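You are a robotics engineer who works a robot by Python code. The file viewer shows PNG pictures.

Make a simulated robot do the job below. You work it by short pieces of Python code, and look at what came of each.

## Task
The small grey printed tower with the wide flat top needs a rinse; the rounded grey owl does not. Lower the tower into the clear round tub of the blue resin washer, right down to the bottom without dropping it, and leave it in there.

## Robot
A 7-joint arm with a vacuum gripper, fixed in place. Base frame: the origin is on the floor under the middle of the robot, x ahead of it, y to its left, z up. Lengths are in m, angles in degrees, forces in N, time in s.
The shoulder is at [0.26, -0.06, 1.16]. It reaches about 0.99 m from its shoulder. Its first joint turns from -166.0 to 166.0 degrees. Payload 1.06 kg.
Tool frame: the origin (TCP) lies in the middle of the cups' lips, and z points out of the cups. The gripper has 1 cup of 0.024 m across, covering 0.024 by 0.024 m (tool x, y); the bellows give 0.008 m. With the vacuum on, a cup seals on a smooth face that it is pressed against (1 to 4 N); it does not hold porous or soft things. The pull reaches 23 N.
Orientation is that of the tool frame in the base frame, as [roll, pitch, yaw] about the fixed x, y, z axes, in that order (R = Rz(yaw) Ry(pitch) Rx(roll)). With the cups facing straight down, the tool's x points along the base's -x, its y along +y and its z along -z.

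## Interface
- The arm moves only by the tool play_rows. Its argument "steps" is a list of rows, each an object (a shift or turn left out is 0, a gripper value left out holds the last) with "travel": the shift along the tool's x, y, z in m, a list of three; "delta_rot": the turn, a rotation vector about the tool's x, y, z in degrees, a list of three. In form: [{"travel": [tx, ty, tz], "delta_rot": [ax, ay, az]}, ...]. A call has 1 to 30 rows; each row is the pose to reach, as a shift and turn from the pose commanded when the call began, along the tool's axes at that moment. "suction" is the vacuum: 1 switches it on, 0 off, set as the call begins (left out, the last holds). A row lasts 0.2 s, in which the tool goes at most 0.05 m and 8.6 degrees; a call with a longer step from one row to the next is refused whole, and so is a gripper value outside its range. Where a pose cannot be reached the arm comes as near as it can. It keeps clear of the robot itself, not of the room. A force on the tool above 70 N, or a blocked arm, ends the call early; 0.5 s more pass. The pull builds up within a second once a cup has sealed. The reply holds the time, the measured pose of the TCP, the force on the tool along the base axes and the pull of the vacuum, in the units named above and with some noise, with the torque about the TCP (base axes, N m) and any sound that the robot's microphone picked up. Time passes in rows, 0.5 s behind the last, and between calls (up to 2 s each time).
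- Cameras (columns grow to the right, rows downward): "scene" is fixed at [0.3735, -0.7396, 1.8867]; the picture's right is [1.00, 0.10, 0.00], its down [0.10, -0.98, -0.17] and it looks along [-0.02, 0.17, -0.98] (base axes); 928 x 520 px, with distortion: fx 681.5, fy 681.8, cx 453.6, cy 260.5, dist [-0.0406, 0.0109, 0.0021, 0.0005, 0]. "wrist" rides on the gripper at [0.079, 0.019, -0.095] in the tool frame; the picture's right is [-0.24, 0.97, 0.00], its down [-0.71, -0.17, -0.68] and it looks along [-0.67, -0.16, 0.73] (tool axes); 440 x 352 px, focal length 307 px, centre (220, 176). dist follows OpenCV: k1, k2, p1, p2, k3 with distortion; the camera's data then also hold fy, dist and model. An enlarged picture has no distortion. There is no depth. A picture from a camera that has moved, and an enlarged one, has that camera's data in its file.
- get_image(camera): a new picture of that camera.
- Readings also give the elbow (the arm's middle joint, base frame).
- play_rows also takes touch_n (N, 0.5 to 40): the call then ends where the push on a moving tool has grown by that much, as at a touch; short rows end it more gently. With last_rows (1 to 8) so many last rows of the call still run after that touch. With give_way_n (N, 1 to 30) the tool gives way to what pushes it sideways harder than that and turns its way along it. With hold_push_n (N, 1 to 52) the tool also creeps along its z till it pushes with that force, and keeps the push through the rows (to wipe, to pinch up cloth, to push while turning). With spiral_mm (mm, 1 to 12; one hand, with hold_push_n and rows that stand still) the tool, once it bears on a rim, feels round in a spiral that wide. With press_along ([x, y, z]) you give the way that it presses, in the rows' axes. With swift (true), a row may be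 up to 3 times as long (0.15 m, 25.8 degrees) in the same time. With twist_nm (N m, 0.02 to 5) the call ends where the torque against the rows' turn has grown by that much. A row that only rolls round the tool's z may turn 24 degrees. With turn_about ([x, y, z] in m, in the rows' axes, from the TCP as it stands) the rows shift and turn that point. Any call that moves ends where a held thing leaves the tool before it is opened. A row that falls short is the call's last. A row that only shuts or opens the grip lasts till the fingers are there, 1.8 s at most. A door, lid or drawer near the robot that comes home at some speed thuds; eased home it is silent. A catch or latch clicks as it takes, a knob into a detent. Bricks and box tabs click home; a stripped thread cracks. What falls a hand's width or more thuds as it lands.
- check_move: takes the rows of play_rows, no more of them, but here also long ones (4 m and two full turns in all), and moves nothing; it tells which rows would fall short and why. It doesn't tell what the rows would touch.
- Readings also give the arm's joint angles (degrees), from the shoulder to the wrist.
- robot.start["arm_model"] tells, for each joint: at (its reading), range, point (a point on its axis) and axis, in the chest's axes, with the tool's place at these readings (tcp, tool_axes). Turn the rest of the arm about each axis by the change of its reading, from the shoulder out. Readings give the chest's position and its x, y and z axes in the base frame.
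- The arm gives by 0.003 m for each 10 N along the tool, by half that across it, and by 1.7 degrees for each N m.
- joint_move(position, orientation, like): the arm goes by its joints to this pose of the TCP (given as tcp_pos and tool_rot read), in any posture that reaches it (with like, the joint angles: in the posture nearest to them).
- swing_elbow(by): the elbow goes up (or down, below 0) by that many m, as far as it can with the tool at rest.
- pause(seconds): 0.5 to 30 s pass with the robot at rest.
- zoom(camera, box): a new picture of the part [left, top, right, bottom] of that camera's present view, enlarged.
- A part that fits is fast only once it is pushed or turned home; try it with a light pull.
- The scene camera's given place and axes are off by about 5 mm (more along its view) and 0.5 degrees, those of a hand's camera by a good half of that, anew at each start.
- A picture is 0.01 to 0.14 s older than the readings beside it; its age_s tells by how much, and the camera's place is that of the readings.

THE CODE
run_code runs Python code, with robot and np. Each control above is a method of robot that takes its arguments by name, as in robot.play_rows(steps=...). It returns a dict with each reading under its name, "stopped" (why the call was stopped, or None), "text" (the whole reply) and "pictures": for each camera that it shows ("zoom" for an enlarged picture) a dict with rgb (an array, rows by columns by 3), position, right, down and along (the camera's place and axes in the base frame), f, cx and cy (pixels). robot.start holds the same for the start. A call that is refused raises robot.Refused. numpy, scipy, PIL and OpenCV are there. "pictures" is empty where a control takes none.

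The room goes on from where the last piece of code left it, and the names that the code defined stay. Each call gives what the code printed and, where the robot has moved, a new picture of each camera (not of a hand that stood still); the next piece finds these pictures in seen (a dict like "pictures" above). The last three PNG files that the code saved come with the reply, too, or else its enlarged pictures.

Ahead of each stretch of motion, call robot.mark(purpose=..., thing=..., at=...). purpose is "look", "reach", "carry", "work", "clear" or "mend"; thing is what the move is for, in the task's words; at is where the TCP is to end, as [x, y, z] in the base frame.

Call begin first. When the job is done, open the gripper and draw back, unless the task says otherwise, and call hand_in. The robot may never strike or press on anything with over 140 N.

Request:
begin()

```text
The code runs in /workdir/runs/start0.
t: 0.0
tcp_pos: [0.0794, -0.4721, 1.2612]
tool_rot: [179.9, 0.0, 180.0]
force: [0.6, 0.1, 0.1]
wrist_torque: [0.02, -0.04, -0.03]
pull: 0.0
joint angles: [102.9, 7.1, -2.5, 105.6, 0.3, 67.3, -105.5]
elbow: [0.2373, -0.1484, 1.5639]
chest position: [0.2601, -0.0002, 1.1603]
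chest axes: [[1.0, 0.0, -0.0006], [0.0, 1.0, 0.0008], [0.0006, -0.0008, 1.0]]
at 0 s; pictures: scene, wrist
```

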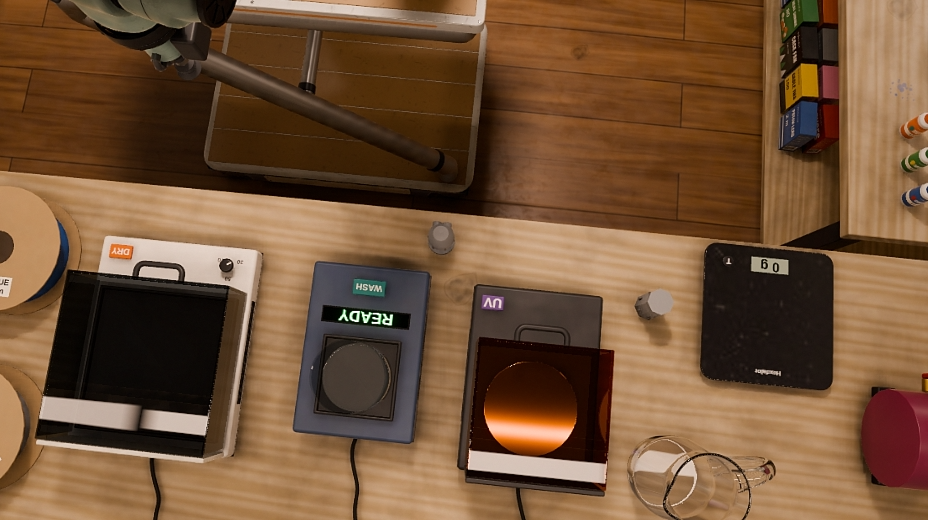

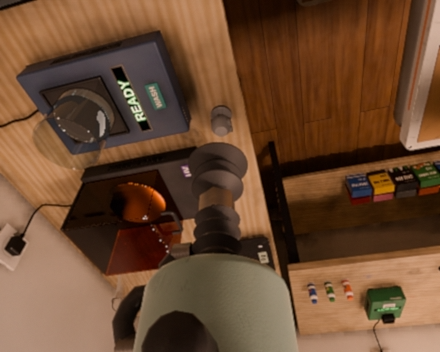

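```python
print(robot.start.keys())
for k,v in robot.start.items():
    if k!='pictures': print(k, v)
for c,p in robot.start['pictures'].items():
    print(c, {k:v for k,v in p.items() if k!='rgb'})
from PIL import Image
def Z(cam,box,name):
    r=robot.zoom(camera=cam,box=box)
    p=r['pictures']['zoom']
    Image.fromarray(p['rgb']).save(name+'.png')
    print(name,p['rgb'].shape,{k:v for k,v in p.items() if k!='rgb'})
    return p
z1=Z('scene',[610,265,700,345],'z1')
z2=Z('scene',[395,200,485,280],'z2')
z3=Z('scene',[280,290,440,450],'z3')
```

```text
dict_keys(['stopped', 'text', 't', 'tcp_pos', 'tool_rot', 'force', 'wrist_torque', 'pull', 'joint angles', 'elbow', 'chest position', 'chest axes', 'pictures', 'arm_model'])
stopped None
text t: 0.0
tcp_pos: [0.0794, -0.4721, 1.2612]
tool_rot: [179.9, 0.0, 180.0]
force: [0.6, 0.1, 0.1]
wrist_torque: [0.02, -0.04, -0.03]
pull: 0.0
joint angles: [102.9, 7.1, -2.5, 105.6, 0.3, 67.3, -105.5]
elbow: [0.2373, -0.1484, 1.5639]
chest position: [0.2601, -0.0002, 1.1603]
chest axes: [[1.0, 0.0, -0.0006], [0.0, 1.0, 0.0008], [0.0006, -0.0008, 1.0]]
t 0.0
tcp_pos [0.0794, -0.4721, 1.2612]
tool_rot [179.9, 0.0, 180.0]
force [0.6, 0.1, 0.1]
wrist_torque [0.02, -0.04, -0.03]
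pull 0.0
joint angles [102.9, 7.1, -2.5, 105.6, 0.3, 67.3, -105.5]
elbow [0.2373, -0.1484, 1.5639]
chest position [0.2601, -0.0002, 1.1603]
chest axes [[1.0, 0.0, -0.0006], [0.0, 1.0, 0.0008], [0.0006, -0.0008, 1.0]]
arm_model {'at': [102.87, 7.12, -2.53, 105.56, 0.34, 67.34, -105.51], 'range': [[-164.0, 164.0], [-84.0, 118.0], [-147.0, 147.0], [2.0, 147.0], [-164.0, 164.0], [-115.0, 115.0], [-172.0, 172.0]], 'point': [[-0.0006, -0.0591, -0.1495], [-0.0007, -0.059, 0.0005], [-0.0042, -0.0739, 0.1236], [-0.0228, -0.1464, 0.4059], [-0.0556, -0.2655, 0.3973], [-0.1827, -0.469, 0.3013], [-0.1826, -0.4691, 0.2313]], 'axis': [[0.0006, -0.0008, -1.0], [0.9749, -0.2227, 0.0008], [-0.0282, -0.1199, 0.9924], [0.9642, -0.2652, -0.0046], [-0.2465, -0.8895, -0.3847], [0.9636, -0.2674, 0.0009], [0.0007, -0.0008, -1.0]], 'slides': [False, False, False, False, False, False, False], 'tcp': [-0.1825, -0.4692, 0.1033], 'tool_axes': [[-1.0, 0.0, -0.0007], [0.0, 1.0, -0.0008], [0.0007, -0.0008, -1.0]]}
scene {'position': array([ 0.3735, -0.7396,  1.8867]), 'right': array([0.9951, 0.0992, 0.    ]), 'down': array([ 0.0977, -0.9801, -0.1726]), 'along': array([-0.0171,  0.1717, -0.985 ]), 'f': 681.5, 'cx': 453.6, 'cy': 260.5, 'fy': 681.8, 'dist': array([-0.0406,  0.0109,  0.0021,  0.0005,  0.    ]), 'model': 'radial', 'age_s': 0.077}
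wrist {'position': array([-6.000e-04, -4.526e-01,  1.356e+00]), 'right': array([ 2.361e-01,  9.717e-01, -2.000e-04]), 'down': array([ 0.7076, -0.1718,  0.6853]), 'along': array([ 0.666 , -0.162 , -0.7282]), 'f': 307.2, 'cx': 220.0, 'cy': 176.0, 'age_s': 0.026}
z1 (518, 928, 3) {'position': array([ 0.3735, -0.7396,  1.8867]), 'right': array([0.9951, 0.0992, 0.    ]), 'down': array([ 0.0977, -0.9801, -0.1726]), 'along': array([-0.0171,  0.1717, -0.985 ]), 'f': 4397.4, 'cx': -840.3, 'cy': -27.8, 'age_s': 0.077}
z2 (518, 928, 3) {'position': array([ 0.3735, -0.7396,  1.8867]), 'right': array([0.9951, 0.0992, 0.    ]), 'down': array([ 0.0977, -0.9801, -0.1726]), 'along': array([-0.0171,  0.1717, -0.985 ]), 'f': 4416.0, 'cx': 552.3, 'cy': 392.2, 'age_s': 0.077}
z3 (518, 928, 3) {'position': array([ 0.3735, -0.7396,  1.8867]), 'right': array([0.9951, 0.0992, 0.    ]), 'down': array([ 0.0977, -0.9801, -0.1726]), 'along': array([-0.0171,  0.1717, -0.985 ]), 'f': 2198.7, 'cx': 767.4, 'cy': -95.2, 'age_s': 0.077}
at 0 s; pictures: z1.png, z2.png, z3.png
```

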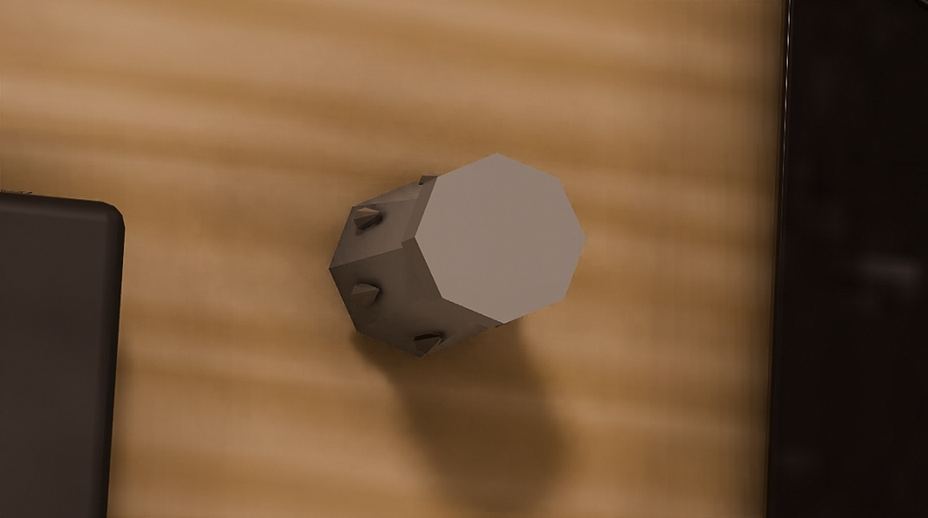

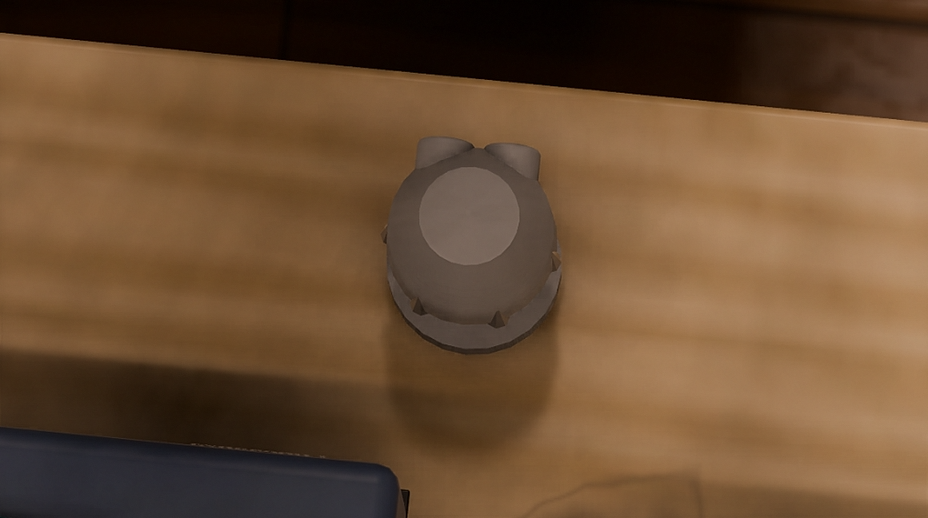

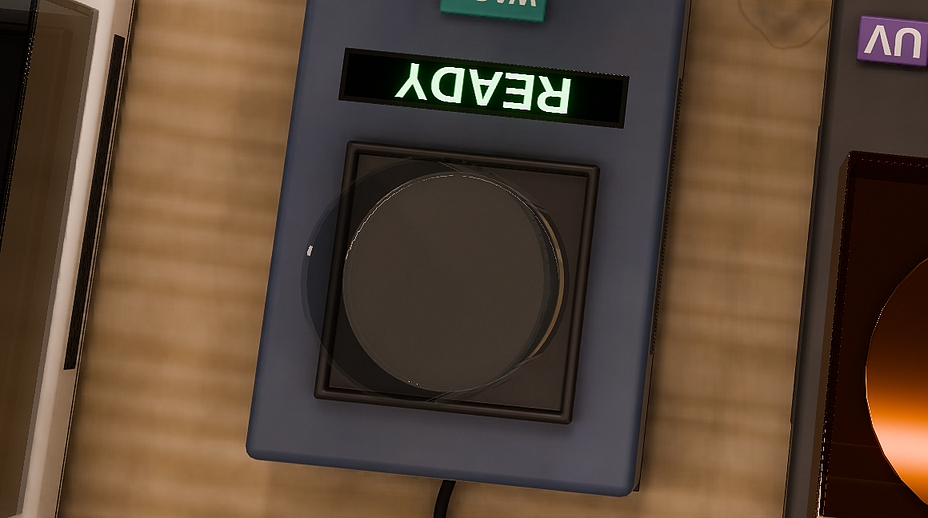

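```python
w1=Z('wrist',[10,20,200,180],'w1')
w2=Z('wrist',[20,70,140,180],'w2')
w3=Z('wrist',[40,130,300,340],'w3')
```

```text
w1 (352, 440, 3) {'position': array([-6.000e-04, -4.526e-01,  1.356e+00]), 'right': array([ 2.361e-01,  9.717e-01, -2.000e-04]), 'down': array([ 0.7076, -0.1718,  0.6853]), 'along': array([ 0.666 , -0.162 , -0.7282]), 'f': 675.8, 'cx': 473.0, 'cy': 343.2, 'age_s': 0.026}
w2 (352, 440, 3) {'position': array([-6.000e-04, -4.526e-01,  1.356e+00]), 'right': array([ 2.361e-01,  9.717e-01, -2.000e-04]), 'down': array([ 0.7076, -0.1718,  0.6853]), 'along': array([ 0.666 , -0.162 , -0.7282]), 'f': 982.9, 'cx': 668.0, 'cy': 339.2, 'age_s': 0.026}
w3 (352, 440, 3) {'position': array([-6.000e-04, -4.526e-01,  1.356e+00]), 'right': array([ 2.361e-01,  9.717e-01, -2.000e-04]), 'down': array([ 0.7076, -0.1718,  0.6853]), 'along': array([ 0.666 , -0.162 , -0.7282]), 'f': 514.9, 'cx': 303.8, 'cy': 77.1, 'age_s': 0.026}
at 0 s; pictures: w1.png, w2.png, w3.png
```

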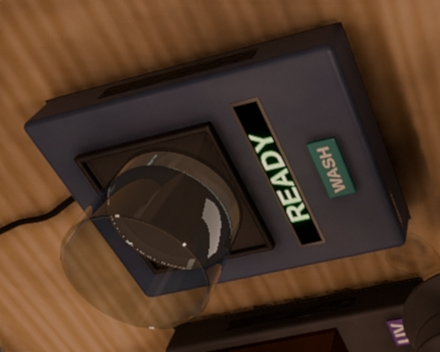

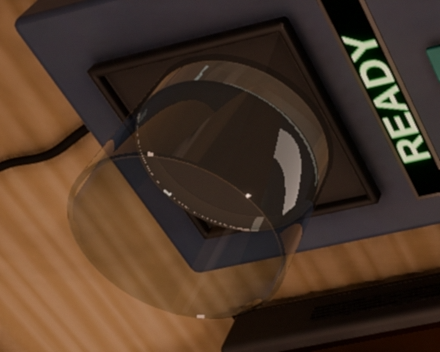

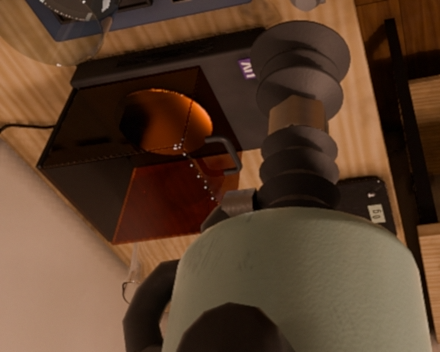

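```python
import cv2
def ray(p,u,v):
    if 'dist' in p:
        K=np.array([[p['f'],0,p['cx']],[0,p['fy'],p['cy']],[0,0,1]])
        x,y=cv2.undistortPoints(np.array([[[u,v]]],float),K,np.array(p['dist']))[0,0]
    else:
        x,y=(u-p['cx'])/p['f'],(v-p['cy'])/p['f']
    d=x*p['right']+y*p['down']+p['along']
    return np.array(p['position']),d/np.linalg.norm(d)
def tri(*obs):
    A=np.zeros((3,3));b=np.zeros(3);rs=[ray(*o) for o in obs]
    for o,d in rs:
        M=np.eye(3)-np.outer(d,d);A+=M;b+=M@o
    X=np.linalg.solve(A,b)
    return X.round(4),[round(float(np.linalg.norm(np.cross(X-o,d))),4) for o,d in rs]
def atz(p,u,v,z):
    o,d=ray(p,u,v);return o+d*(z-o[2])/d[2]
def proj(p,X):
    D=np.asarray(X)-p['position'];x=D@p['right']/(D@p['along']);y=D@p['down']/(D@p['along'])
    if 'dist' in p:
        k1,k2,p1,p2,_=p['dist'];r2=x*x+y*y;s=1+k1*r2+k2*r2*r2
        x,y=x*s+2*p1*x*y+p2*(r2+2*x*x),y*s+p1*(r2+2*y*y)+2*p2*x*y
    return np.stack([p['cx']+p['f']*x,p['cy']+p.get('fy',p['f'])*y],-1)
for a,b in [((349,141),(286,16)),((600,166),(380,203)),((314,398),(88,68)),((572,424),(207,239))]:
    print('frame',tri((z3,*a),(w2,*b)))
for a,b in [((344,48),(257,100)),((629,75),(325,241)),((624,128),(302,246)),((339,99),(232,104))]:
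    print('disp',tri((z3,*a),(w1,*b)))
w4=Z('wrist',[190,95,255,147],'w4')
w5=Z('wrist',[28,85,128,172],'w5')
z4=Z('scene',[305,330,405,425],'z4')
def up(p,name,s=2.5,g=1.0):
    im=cv2.resize(p['rgb'],None,fx=s,fy=s,interpolation=cv2.INTER_CUBIC)
    im=(255*(im/255.)**g).astype(np.uint8)
    Image.fromarray(im).save(name+'.png')
up(w4,'w4',2);up(w5,'w5',2.5,.7);up(z4,'z4',1.5,.6)
```

```text
frame (array([ 0.1737, -0.6939,  0.8752]), [0.0031, 0.0031])
frame (array([ 0.29  , -0.6945,  0.88  ]), [0.0034, 0.0034])
frame (array([ 0.1739, -0.8089,  0.8782]), [0.0027, 0.0027])
frame (array([ 0.2903, -0.8091,  0.8788]), [0.0031, 0.0031])
disp (array([ 0.1663, -0.6519,  0.8774]), [0.0031, 0.0031])
disp (array([ 0.2975, -0.6521,  0.8718]), [0.0045, 0.0045])
disp (array([ 0.2983, -0.6755,  0.8695]), [0.0033, 0.0033])
disp (array([ 0.1664, -0.6744,  0.8712]), [0.0023, 0.0023])
w4 (352, 440, 3) {'position': array([-6.000e-04, -4.526e-01,  1.356e+00]), 'right': array([ 2.361e-01,  9.717e-01, -2.000e-04]), 'down': array([ 0.7076, -0.1718,  0.6853]), 'along': array([ 0.666 , -0.162 , -0.7282]), 'f': 2079.3, 'cx': 203.1, 'cy': 548.3, 'age_s': 0.026}
w5 (352, 440, 3) {'position': array([-6.000e-04, -4.526e-01,  1.356e+00]), 'right': array([ 2.361e-01,  9.717e-01, -2.000e-04]), 'down': array([ 0.7076, -0.1718,  0.6853]), 'along': array([ 0.666 , -0.162 , -0.7282]), 'f': 1242.8, 'cx': 794.5, 'cy': 368.2, 'age_s': 0.026}
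z4 (518, 928, 3) {'position': array([ 0.3735, -0.7396,  1.8867]), 'right': array([0.9951, 0.0992, 0.    ]), 'down': array([ 0.0977, -0.9801, -0.1726]), 'along': array([-0.0171,  0.1717, -0.985 ]), 'f': 3706.0, 'cx': 1001.5, 'cy': -377.9, 'age_s': 0.077}
at 0 s; pictures: w4.png, w5.png, z4.png
```

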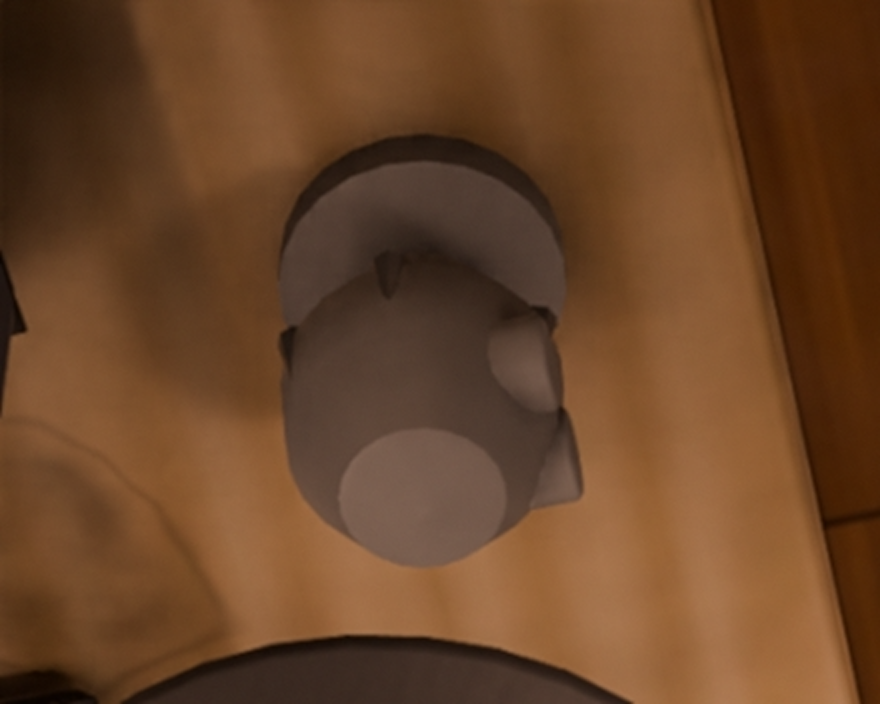

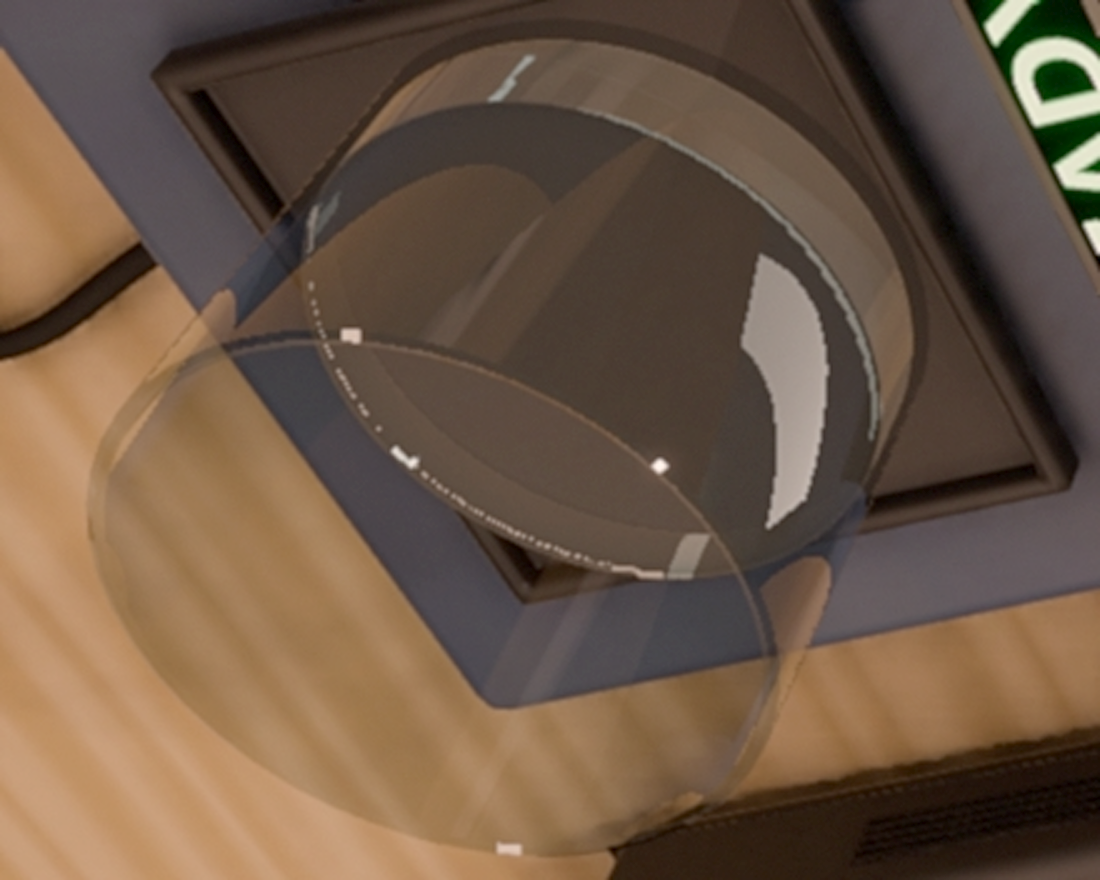

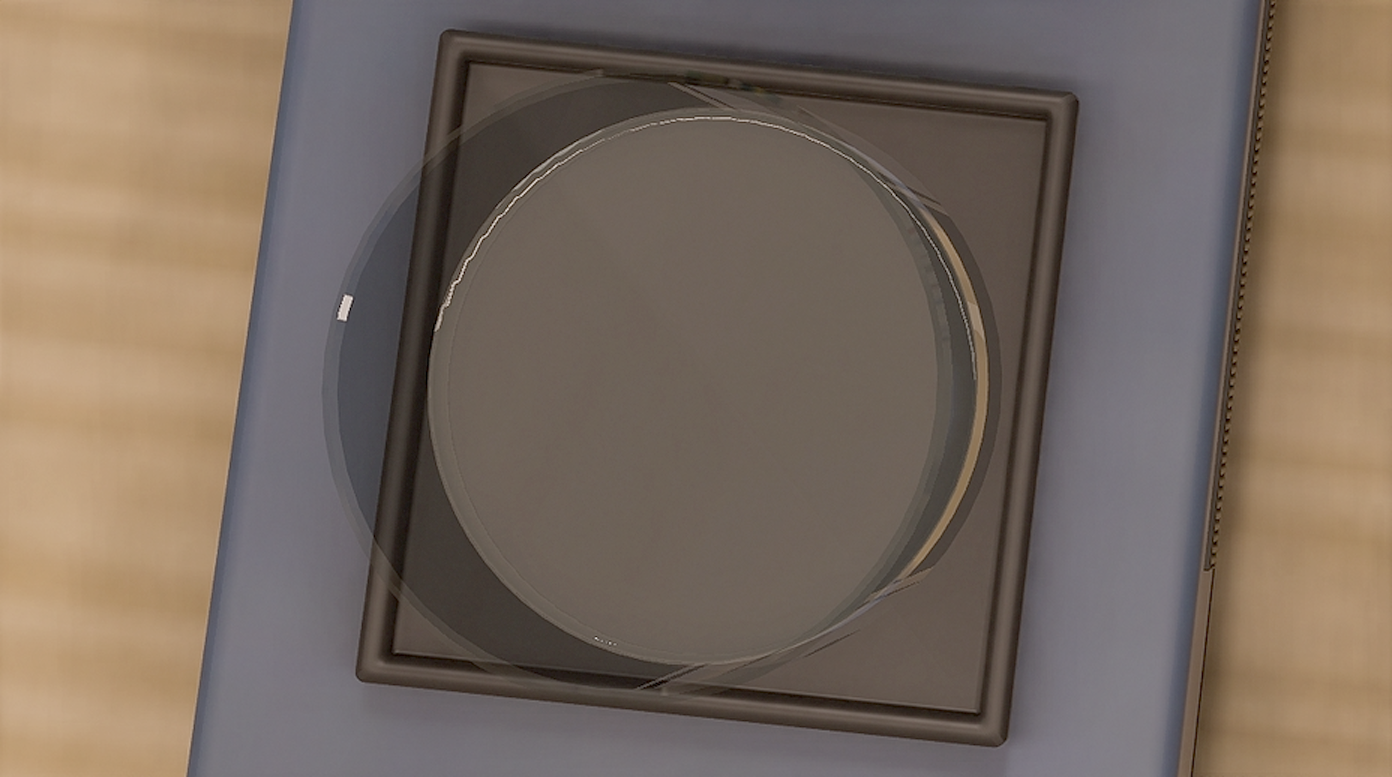

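```python
from scipy.optimize import least_squares
def circ(P):
    A=np.c_[2*P[:,0],2*P[:,1],np.ones(len(P))];s=np.linalg.lstsq(A,(P[:,:2]**2).sum(1),rcond=None)[0]
    r=np.sqrt(s[2]+s[0]**2+s[1]**2);return np.round([s[0],s[1],r,np.std(np.hypot(P[:,0]-s[0],P[:,1]-s[1]))],4)
rw=np.array([(88,510),(300,330),(520,375),(660,460),(775,650),(700,812),(520,856),(300,785),(150,660)])/2.5
rs=np.array([(322,390),(600,72),(953,380),(640,697),(425,155),(375,560)])/1.5
for z in [.94,.95,.96,.97,.98,.99]:
    print(z,circ(np.array([atz(w5,*q,z) for q in rw])),circ(np.array([atz(z4,*q,z) for q in rs])))
print('owl top',tri((z2,469,215),(w4,211.5,248.5)))
print('owl base top',tri((z2,474,263),(w4,211,141)))
# table edge
for z in [.79,.80,.81,.82,.83]:
    print(z,atz(z2,0,33,z).round(4),atz(z2,927,122,z).round(4),atz(w4,355,0,z).round(4),atz(w4,430,351,z).round(4))
top=[(497,153),(559,178),(587,239),(565,299),(504,324),(442,298),(414,237),(437,177)]
for z in [.85,.86,.87,.88,.89,.9]:
    print(z,circ(np.array([atz(z1,*q,z) for q in top])))
bot=[(352,207),(329,268),(357,331),(421,357)]
for z in [.80,.81,.82]:
    print(z,circ(np.array([atz(z1,*q,z) for q in bot])))
```

```text
0.94 [ 2.491e-01 -7.806e-01  5.480e-02  4.000e-04] [ 2.287e-01 -7.494e-01  5.250e-02  4.000e-04]
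0.95 [ 2.431e-01 -7.727e-01  5.340e-02  4.000e-04] [ 2.302e-01 -7.493e-01  5.190e-02  4.000e-04]
0.96 [ 2.371e-01 -7.648e-01  5.210e-02  4.000e-04] [ 2.317e-01 -7.492e-01  5.140e-02  4.000e-04]
0.97 [ 2.311e-01 -7.569e-01  5.080e-02  4.000e-04] [ 2.332e-01 -7.491e-01  5.080e-02  4.000e-04]
0.98 [ 2.251e-01 -7.490e-01  4.950e-02  4.000e-04] [ 2.348e-01 -7.490e-01  5.030e-02  4.000e-04]
0.99 [ 2.191e-01 -7.412e-01  4.820e-02  4.000e-04] [ 2.363e-01 -7.489e-01  4.970e-02  4.000e-04]
owl top (array([ 0.3305, -0.5268,  0.8746]), [0.004, 0.004])
owl base top (array([ 0.3307, -0.5268,  0.8189]), [0.004, 0.004])
0.79 [ 0.2046 -0.4696  0.79  ] [ 0.4426 -0.4694  0.79  ] [ 0.3087 -0.4811  0.79  ] [ 0.4451 -0.4809  0.79  ]
0.8 [ 0.2062 -0.4721  0.8   ] [ 0.4419 -0.4719  0.8   ] [ 0.3032 -0.4806  0.8   ] [ 0.4372 -0.4804  0.8   ]
0.81 [ 0.2077 -0.4746  0.81  ] [ 0.4413 -0.4743  0.81  ] [ 0.2977 -0.4801  0.81  ] [ 0.4293 -0.4799  0.81  ]
0.82 [ 0.2093 -0.477   0.82  ] [ 0.4407 -0.4768  0.82  ] [ 0.2923 -0.4796  0.82  ] [ 0.4215 -0.4794  0.82  ]
0.83 [ 0.2108 -0.4795  0.83  ] [ 0.44   -0.4792  0.83  ] [ 0.2868 -0.4791  0.83  ] [ 0.4136 -0.4789  0.83  ]
0.85 [ 6.779e-01 -5.910e-01  2.040e-02  1.000e-04]
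0.86 [ 6.749e-01 -5.924e-01  2.020e-02  1.000e-04]
0.87 [ 6.720e-01 -5.939e-01  2.000e-02  1.000e-04]
0.88 [ 6.691e-01 -5.953e-01  1.980e-02  1.000e-04]
0.89 [ 6.661e-01 -5.967e-01  1.960e-02  1.000e-04]
0.9 [ 6.632e-01 -5.982e-01  1.940e-02  1.000e-04]
0.8 [ 0.6722 -0.5936  0.0218  0.    ]
0.81 [ 0.6695 -0.595   0.0216  0.    ]
0.82 [ 0.6667 -0.5963  0.0214  0.    ]
at 0 s; pictures: none, as the robot has not moved
```

```python
z5=Z('scene',[440,270,700,510],'z5')
z6=Z('scene',[40,0,280,120],'z6')
w6=Z('wrist',[50,135,215,285],'w6');up(w6,'w6',2.5,.6);up(z5,'z5',1.5,.6)
```

```text
z5 (518, 928, 3) {'position': array([ 0.3735, -0.7396,  1.8867]), 'right': array([0.9951, 0.0992, 0.    ]), 'down': array([ 0.0977, -0.9801, -0.1726]), 'along': array([-0.0171,  0.1717, -0.985 ]), 'f': 1461.8, 'cx': 212.3, 'cy': -20.2, 'age_s': 0.077}
z6 (518, 928, 3) {'position': array([ 0.3735, -0.7396,  1.8867]), 'right': array([0.9951, 0.0992, 0.    ]), 'down': array([ 0.0977, -0.9801, -0.1726]), 'along': array([-0.0171,  0.1717, -0.985 ]), 'f': 2549.2, 'cx': 1580.9, 'cy': 1020.5, 'age_s': 0.077}
w6 (352, 440, 3) {'position': array([-6.000e-04, -4.526e-01,  1.356e+00]), 'right': array([ 2.361e-01,  9.717e-01, -2.000e-04]), 'down': array([ 0.7076, -0.1718,  0.6853]), 'along': array([ 0.666 , -0.162 , -0.7282]), 'f': 720.8, 'cx': 425.3, 'cy': 96.2, 'age_s': 0.026}
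at 0 s; pictures: z6.png, w6.png, z5.png
```

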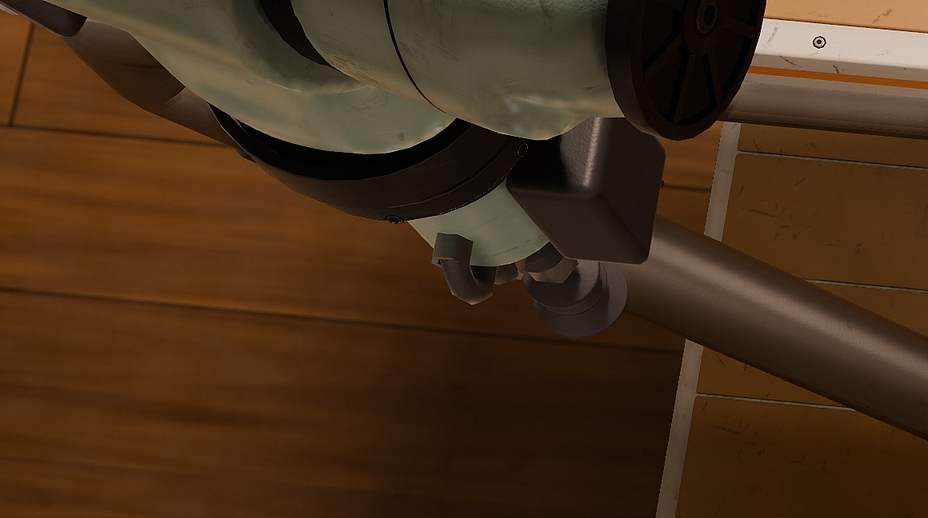

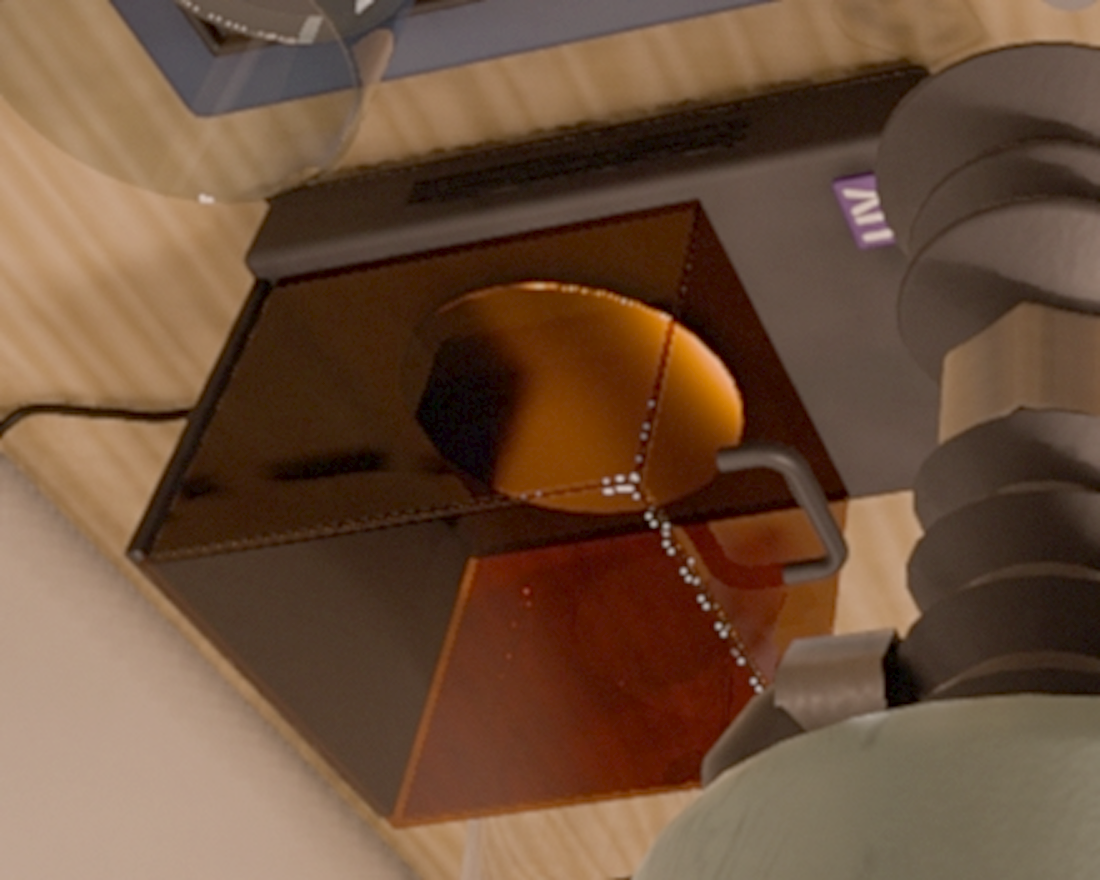

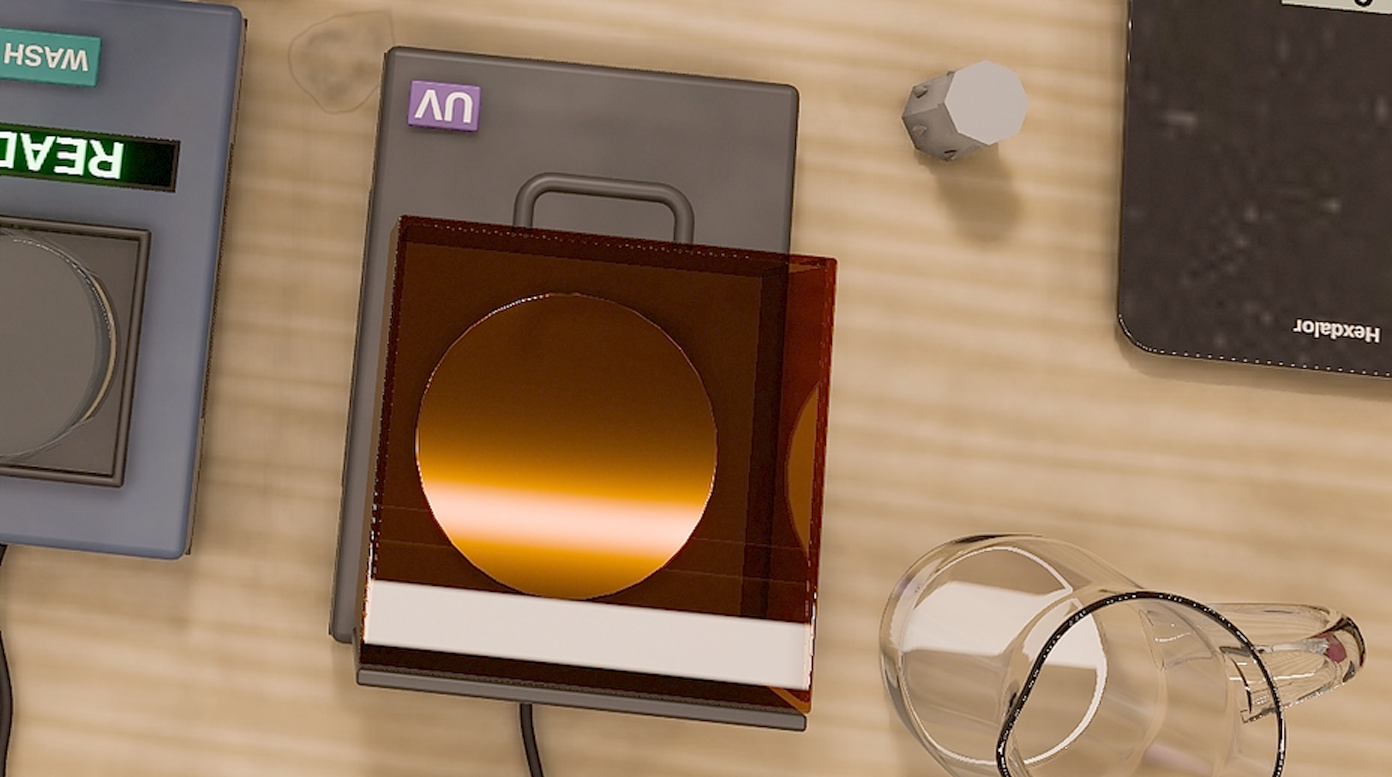

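```python
print(tri((z5,400/1.5,216/1.5),(w6,635/2.5,485/2.5)))
print(tri((z5,358/1.5,680/1.5),(w6,135/2.5,555/2.5)))
print(tri((z5,805/1.5,725/1.5),(w6,388/2.5,820/2.5)))
print('handle',tri((z5,535/1.5,185/1.5),(w6,785/2.5,458/2.5)),tri((z5,675/1.5,198/1.5),(w6,835/2.5,560/2.5)))
from scipy.spatial.transform import Rotation as Rot
Rd=Rot.from_euler('xyz',[180,0,180],degrees=True)
cmd={'p':np.array(robot.start['tcp_pos']),'R':Rot.from_euler('xyz',robot.start['tool_rot'],degrees=True)}
def rows_for(pts,R=None):
    R0=cmd['R'];rv=np.zeros(3) if R is None else (R0.inv()*R).as_rotvec(degrees=True);n=len(pts)
    return [{'travel':R0.inv().apply(np.array(q)-cmd['p']).tolist(),'delta_rot':(rv*(i+1)/n).tolist()} for i,q in enumerate(pts)]
def path(ctrl,n):
    from math import comb
    ctrl=np.array(ctrl,float);k=len(ctrl)-1;t=np.linspace(0,1,600)[:,None]
    C=sum(comb(k,i)*t**i*(1-t)**(k-i)*ctrl[i] for i in range(k+1))
    s=np.r_[0,np.cumsum(np.linalg.norm(np.diff(C,axis=0),axis=1))]
    u=(np.arange(n)+.5)/n;v=np.sin(np.minimum(1,np.minimum(u,1-u)/.3)*np.pi/2);d=np.cumsum(v)/v.sum()*s[-1]
    P=np.stack([np.interp(d,s,C[:,j]) for j in range(3)],1)
    print('len',s[-1].round(3),'max step',np.diff(np.r_[0,d]).max().round(4))
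    return P
def go(pts,R=None,**kw):
    r=robot.play_rows(steps=rows_for(pts,R),**kw)
    if r['stopped']: cmd['p']=np.array(r['tcp_pos'])
    else: cmd['p']=np.array(pts[-1])
    if R is not None: cmd['R']=R
    print(r['text']);return r
P=path([cmd['p'],[0.5,-0.55,1.17],[0.668,-0.598,1.10],[0.668,-0.598,0.945]],21)
print(P.round(3))
print(robot.check_move(steps=rows_for(P,Rd))['text'])
```

```text
(array([ 0.399 , -0.6845,  0.9982]), [0.0032, 0.0032])
(array([ 0.4   , -0.8649,  0.9922]), [0.0021, 0.0021])
(array([ 0.5747, -0.8647,  0.9943]), [0.0027, 0.0027])
handle (array([ 0.4572, -0.6622,  0.9445]), [0.0032, 0.0032]) (array([ 0.5168, -0.6627,  0.946 ]), [0.004, 0.004])
len 0.726 max step 0.0441
[[ 0.085 -0.473  1.26 ]
 [ 0.1   -0.476  1.257]
 [ 0.125 -0.481  1.251]
 [ 0.157 -0.487  1.244]
 [ 0.195 -0.494  1.235]
 [ 0.237 -0.502  1.225]
 [ 0.279 -0.51   1.214]
 [ 0.321 -0.519  1.203]
 [ 0.362 -0.527  1.191]
 [ 0.404 -0.536  1.178]
 [ 0.444 -0.545  1.164]
 [ 0.485 -0.554  1.149]
 [ 0.524 -0.563  1.131]
 [ 0.562 -0.571  1.11 ]
 [ 0.598 -0.58   1.085]
 [ 0.628 -0.587  1.056]
 [ 0.65  -0.593  1.023]
 [ 0.662 -0.596  0.992]
 [ 0.667 -0.598  0.967]
 [ 0.668 -0.598  0.95 ]
 [ 0.668 -0.598  0.945]]
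every row is in reach
at 0 s; pictures: scene, wrist
```

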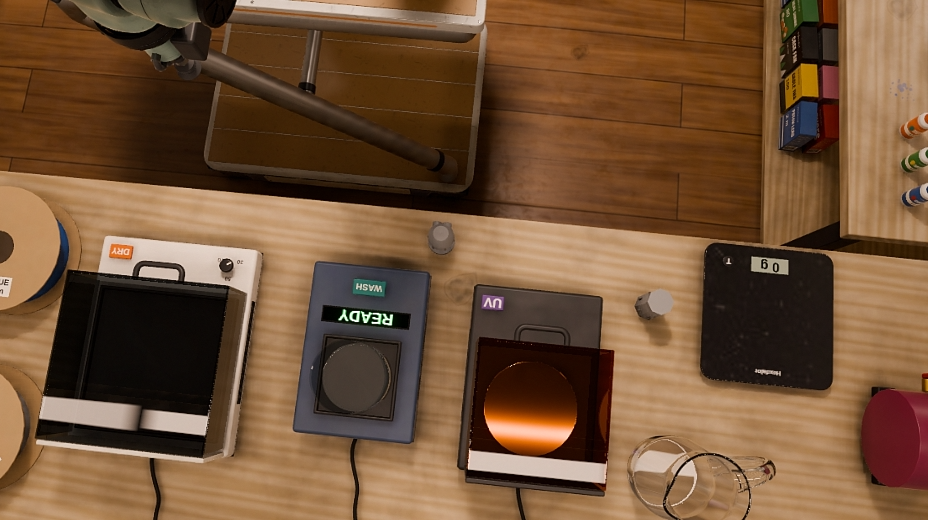

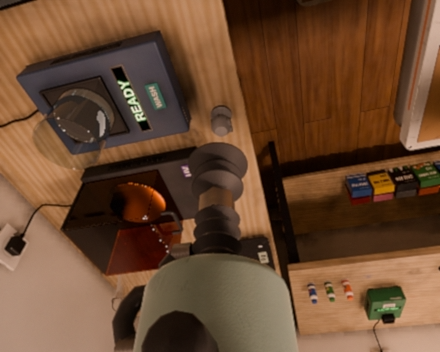

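```python
robot.mark(purpose='reach',thing='small grey printed tower',at=[0.668,-0.598,0.88])
r=go(P,Rd,suction=0)
w7=Z('wrist',[145,35,295,190],'w7');up(w7,'w7',2.5,.8)
```

```text
t: 5.3
tcp_pos: [0.6658, -0.5961, 0.9471]
tool_rot: [179.9, -0.1, 180.0]
force: [-0.9, 0.4, -0.4]
wrist_torque: [-0.01, 0.01, 0.01]
pull: 0.1
joint angles: [54.9, 55.5, 13.1, 77.8, -14.5, 48.3, -37.6]
elbow: [0.4754, -0.3512, 1.3618]
joints allow a turn about the tool's z of: [250.0, -160.0]
chest position: [0.2612, -0.0018, 1.16]
chest axes: [[1.0, 0.0, -0.0011], [0.0, 1.0, 0.0013], [0.0011, -0.0013, 1.0]]
w7 (352, 440, 3) {'position': array([ 0.5871, -0.5785,  1.0416]), 'right': array([0.2354, 0.9718, 0.0013]), 'down': array([ 0.7085, -0.1726,  0.6843]), 'along': array([ 0.6653, -0.1602, -0.7292]), 'f': 697.6, 'cx': 220.0, 'cy': 320.2, 'age_s': 0.052}
at 5 s; pictures: scene, wrist, w7.png
```

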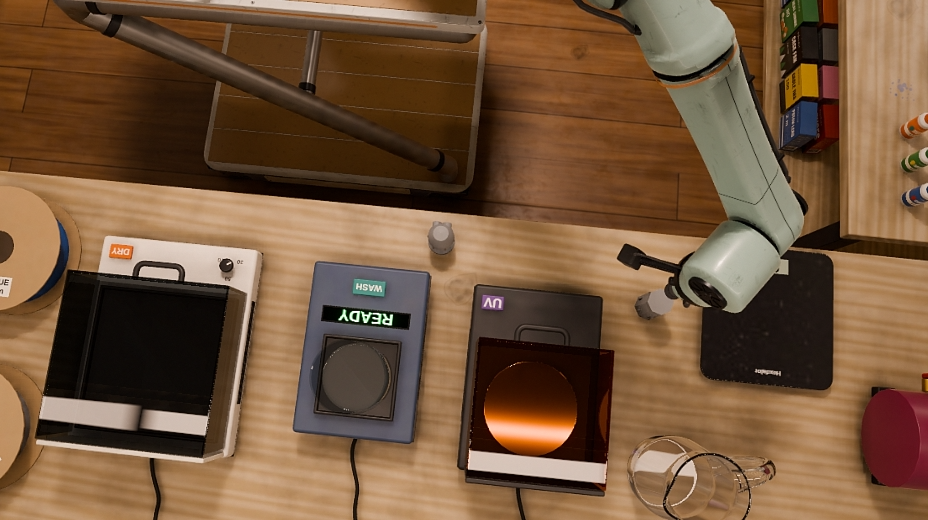

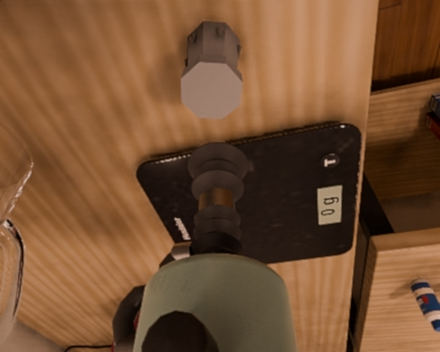

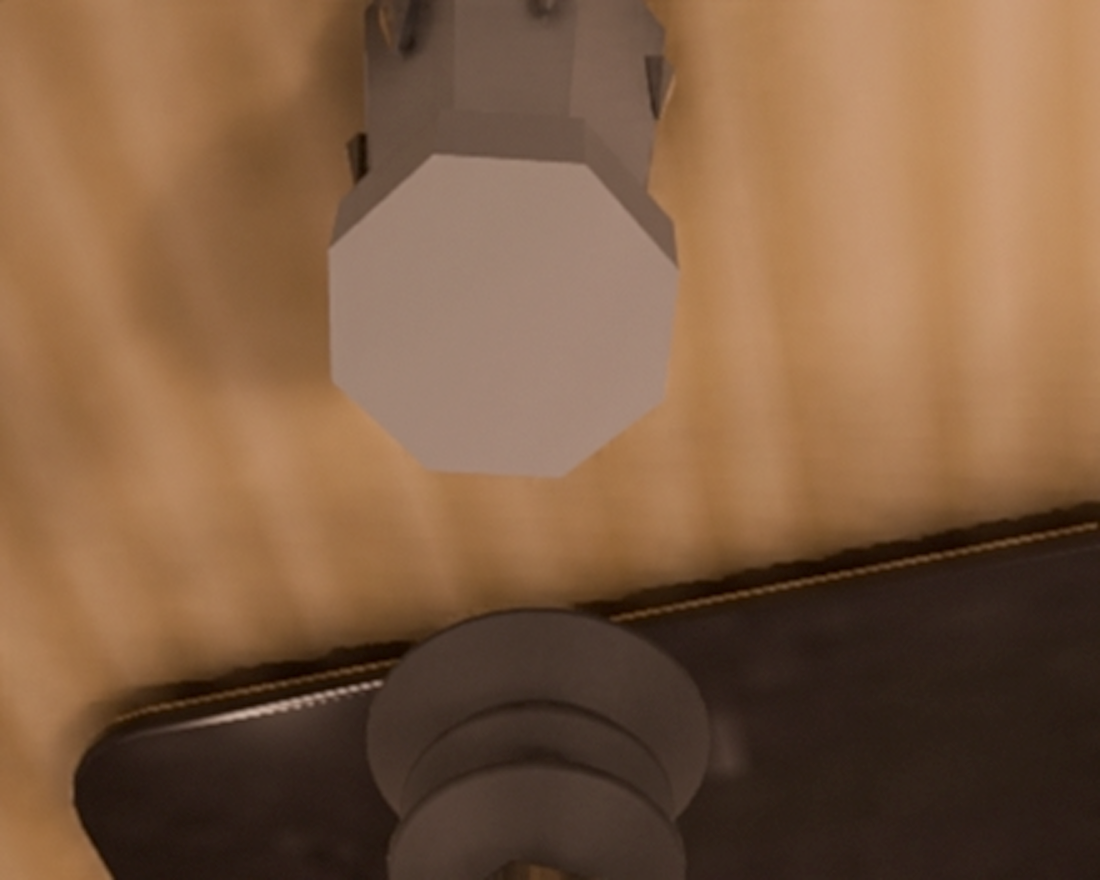

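```python
tw=np.array([(433,154),(586,164),(679,268),(664,401),(560,477),(428,470),(333,383),(329,250)])/2.5
for z in [.865,.87,.875,.88,.885,.89]:
    print(z,circ(np.array([atz(w7,*q,z) for q in tw])),circ(np.array([atz(z1,*q,z) for q in top])))
rr=robot.get_image(camera='wrist');print(rr['text'])
w8=Z('wrist',[150,10,280,125],'w8');up(w8,'w8',2.5,.7)
cup=np.array([(366,735),(540,608),(712,738),(420,648),(660,650),(385,795),(690,805)])/2.5
tp=w7['position']-Rd.apply([0.079,0.019,-0.095]);print(tp)
for z in [tp[2]-.002,tp[2],tp[2]+.002]: print(circ(np.array([atz(w7,*q,z) for q in cup])))
```

```text
0.865 [ 6.771e-01 -6.055e-01  2.050e-02  1.000e-04] [ 6.735e-01 -5.931e-01  2.010e-02  1.000e-04]
0.87 [ 0.6746 -0.6048  0.0199  0.    ] [ 6.720e-01 -5.939e-01  2.000e-02  1.000e-04]
0.875 [ 0.672  -0.604   0.0193  0.    ] [ 6.705e-01 -5.946e-01  1.990e-02  1.000e-04]
0.88 [ 0.6695 -0.6032  0.0188  0.    ] [ 6.691e-01 -5.953e-01  1.980e-02  1.000e-04]
0.885 [ 0.6669 -0.6025  0.0182  0.    ] [ 6.676e-01 -5.960e-01  1.970e-02  1.000e-04]
0.89 [ 0.6644 -0.6017  0.0176  0.    ] [ 6.661e-01 -5.967e-01  1.960e-02  1.000e-04]
taken
w8 (352, 440, 3) {'position': array([ 0.5871, -0.5785,  1.0416]), 'right': array([0.2354, 0.9718, 0.0013]), 'down': array([ 0.7085, -0.1726,  0.6843]), 'along': array([ 0.6653, -0.1602, -0.7292]), 'f': 940.2, 'cx': 235.3, 'cy': 508.1, 'age_s': 0.052}
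[ 0.6661 -0.5975  0.9466]
[ 6.703e-01 -5.993e-01  1.280e-02  1.000e-04]
[ 6.686e-01 -5.989e-01  1.250e-02  1.000e-04]
[ 6.669e-01 -5.984e-01  1.220e-02  1.000e-04]
at 5 s; pictures: w8.png
```

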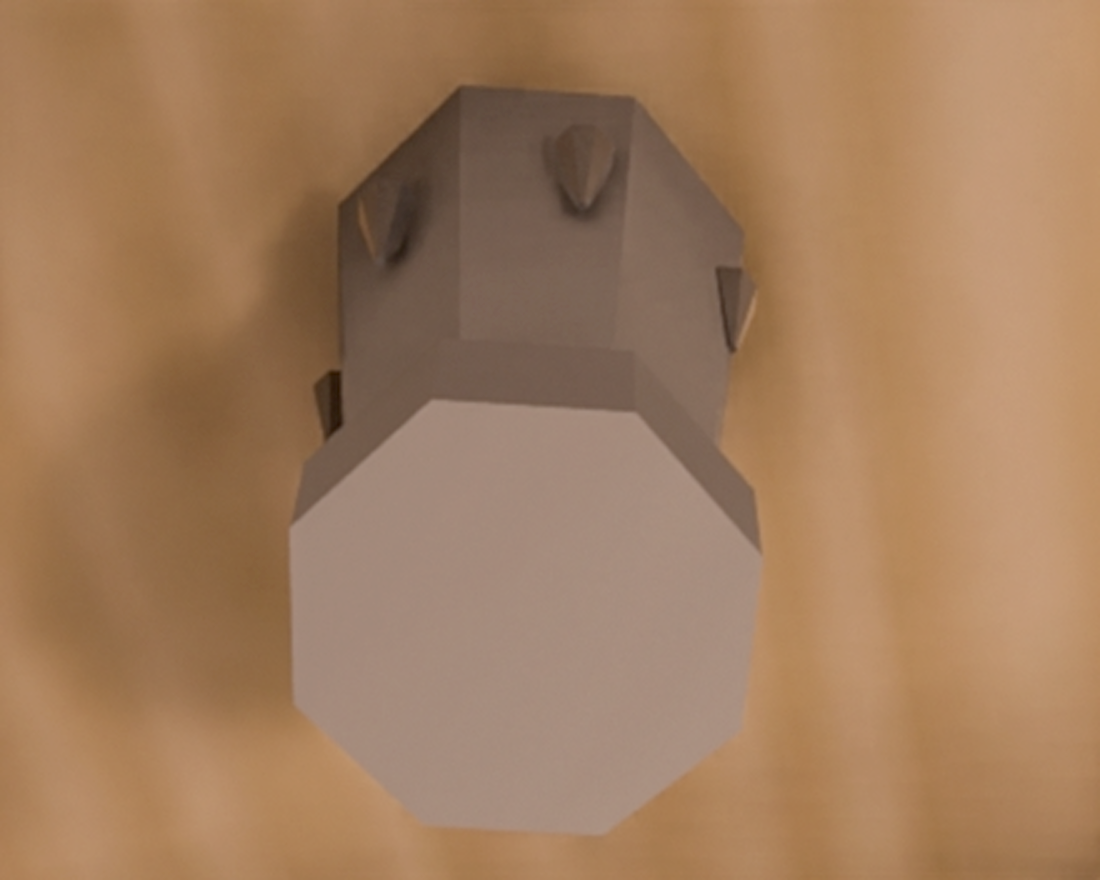

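```python
cmd['p']=tp.copy()
P=path([cmd['p'],[0.6715,-0.603,0.92],[0.6715,-0.603,0.893]],4)
r=go(P)
w9=Z('wrist',[145,70,295,200],'w9');up(w9,'w9',2.5,.8)
```

```text
len 0.054 max step 0.0169
t: 6.7
tcp_pos: [0.672, -0.6024, 0.8934]
tool_rot: [179.9, -0.1, 180.0]
force: [-0.3, 0.2, -0.4]
wrist_torque: [0.01, -0.02, 0.0]
pull: 0.0
joint angles: [54.2, 61.5, 12.4, 74.7, -15.4, 45.4, -37.3]
elbow: [0.4901, -0.3631, 1.3242]
joints allow a turn about the tool's z of: [240.0, -160.0]
chest position: [0.2612, -0.0019, 1.16]
chest axes: [[1.0, 0.0, -0.0011], [0.0, 1.0, 0.0013], [0.0011, -0.0013, 1.0]]
w9 (352, 440, 3) {'position': array([ 0.5926, -0.5848,  0.9872]), 'right': array([2.352e-01, 9.720e-01, 1.000e-04]), 'down': array([ 0.7088, -0.1716,  0.6843]), 'along': array([ 0.6651, -0.1608, -0.7293]), 'f': 831.7, 'cx': 220.0, 'cy': 287.0, 'age_s': 0.023}
at 7 s; pictures: scene, wrist, w9.png
```

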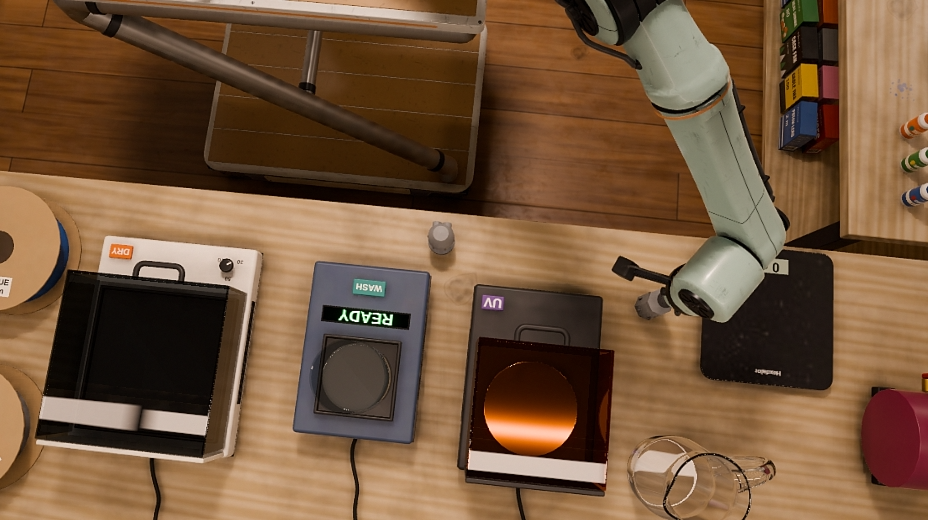

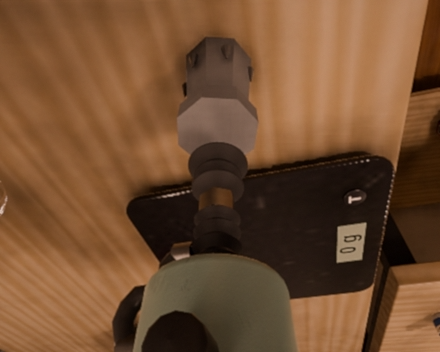

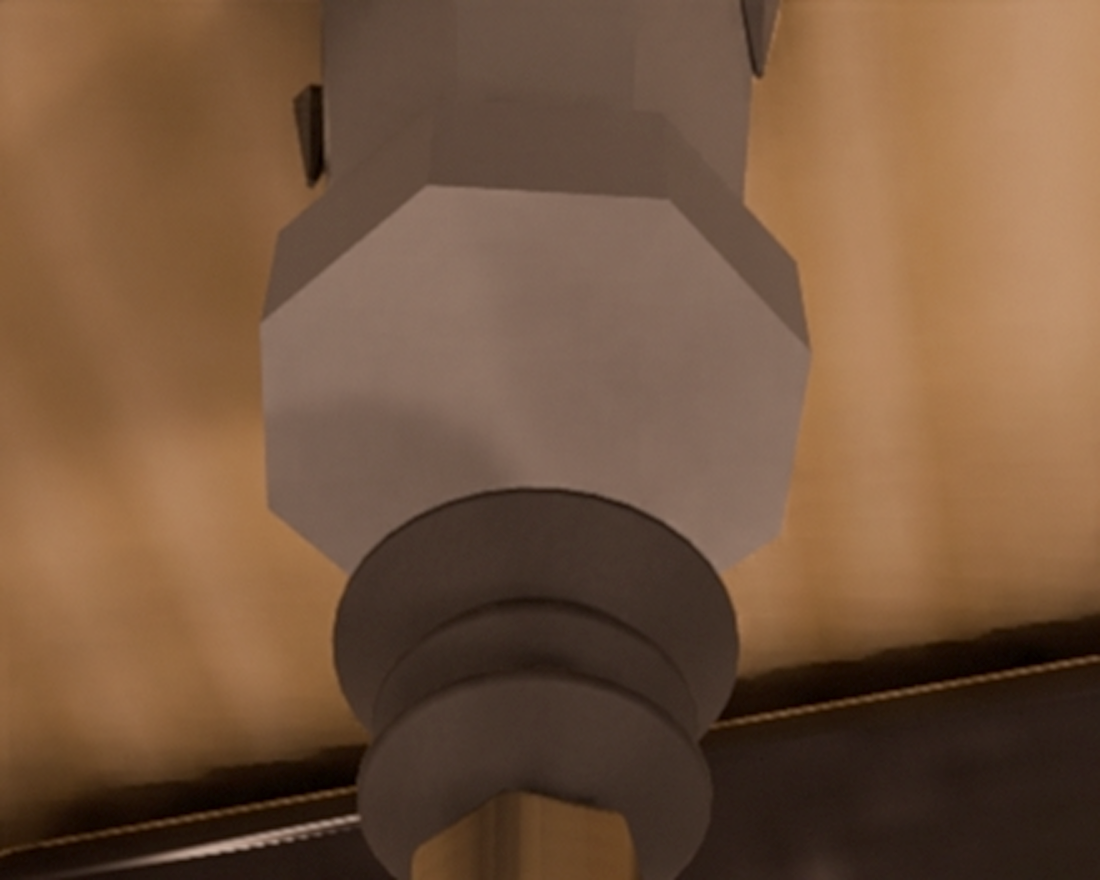

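```python
t9=np.array([(428,185),(668,199),(811,350),(783,530),(269,507),(260,324)])/2.5
for z in [.865,.868,.87,.872,.875]:
    print(z,circ(np.array([atz(w7,*q,z) for q in tw])),circ(np.array([atz(w9,*q,z) for q in t9])))
b8=np.array([(338,205),(461,86),(636,97),(744,236)])/2.5
for z in [.80,.805,.81,.815]: print(z,circ(np.array([atz(w8,*q,z) for q in b8])))
print(w9['position']-Rd.apply([0.079,0.019,-0.095]))
```

```text
0.865 [ 6.771e-01 -6.055e-01  2.050e-02  1.000e-04] [ 0.6766 -0.6064  0.0206  0.    ]
0.868 [ 0.6756 -0.6051  0.0202  0.    ] [ 0.6745 -0.6059  0.0201  0.    ]
0.87 [ 0.6746 -0.6048  0.0199  0.    ] [ 0.6731 -0.6055  0.0197  0.    ]
0.872 [ 0.6735 -0.6045  0.0197  0.    ] [ 0.6717 -0.6052  0.0194  0.    ]
0.875 [ 0.672  -0.604   0.0193  0.    ] [ 0.6697 -0.6047  0.0189  0.    ]
0.8 [ 6.752e-01 -6.048e-01  2.180e-02  1.000e-04]
0.805 [ 6.734e-01 -6.043e-01  2.130e-02  1.000e-04]
0.81 [ 6.715e-01 -6.037e-01  2.090e-02  1.000e-04]
0.815 [ 6.697e-01 -6.032e-01  2.040e-02  1.000e-04]
[ 0.6716 -0.6038  0.8922]
at 7 s; pictures: none, as the robot has not moved
```

```python
P=np.linspace(cmd['p'],[0.6725,-0.6035,0.860],12)[1:]
r=go(P,suction=1,touch_n=2.5)
```

```text
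t: 9.1
tcp_pos: [0.6731, -0.6034, 0.87]
tool_rot: [179.9, -0.1, 180.0]
force: [-0.4, 1.2, 1.0]
wrist_torque: [-0.01, 0.0, 0.02]
pull: 22.8
joint angles: [54.0, 64.0, 12.1, 73.7, -15.7, 44.1, -37.2]
elbow: [0.4967, -0.3683, 1.3071]
joints allow a turn about the tool's z of: [240.0, -160.0]
chest position: [0.2601, -0.001, 1.1588]
chest axes: [[1.0, 0.0, -0.0008], [0.0, 1.0, 0.0007], [0.0008, -0.0007, 1.0]]
stopped in row 10: the force on the tool changed by as much as was asked; the commanded pose now lies on the row's line, as far along as the tool got
at 9 s; pictures: scene, wrist
```

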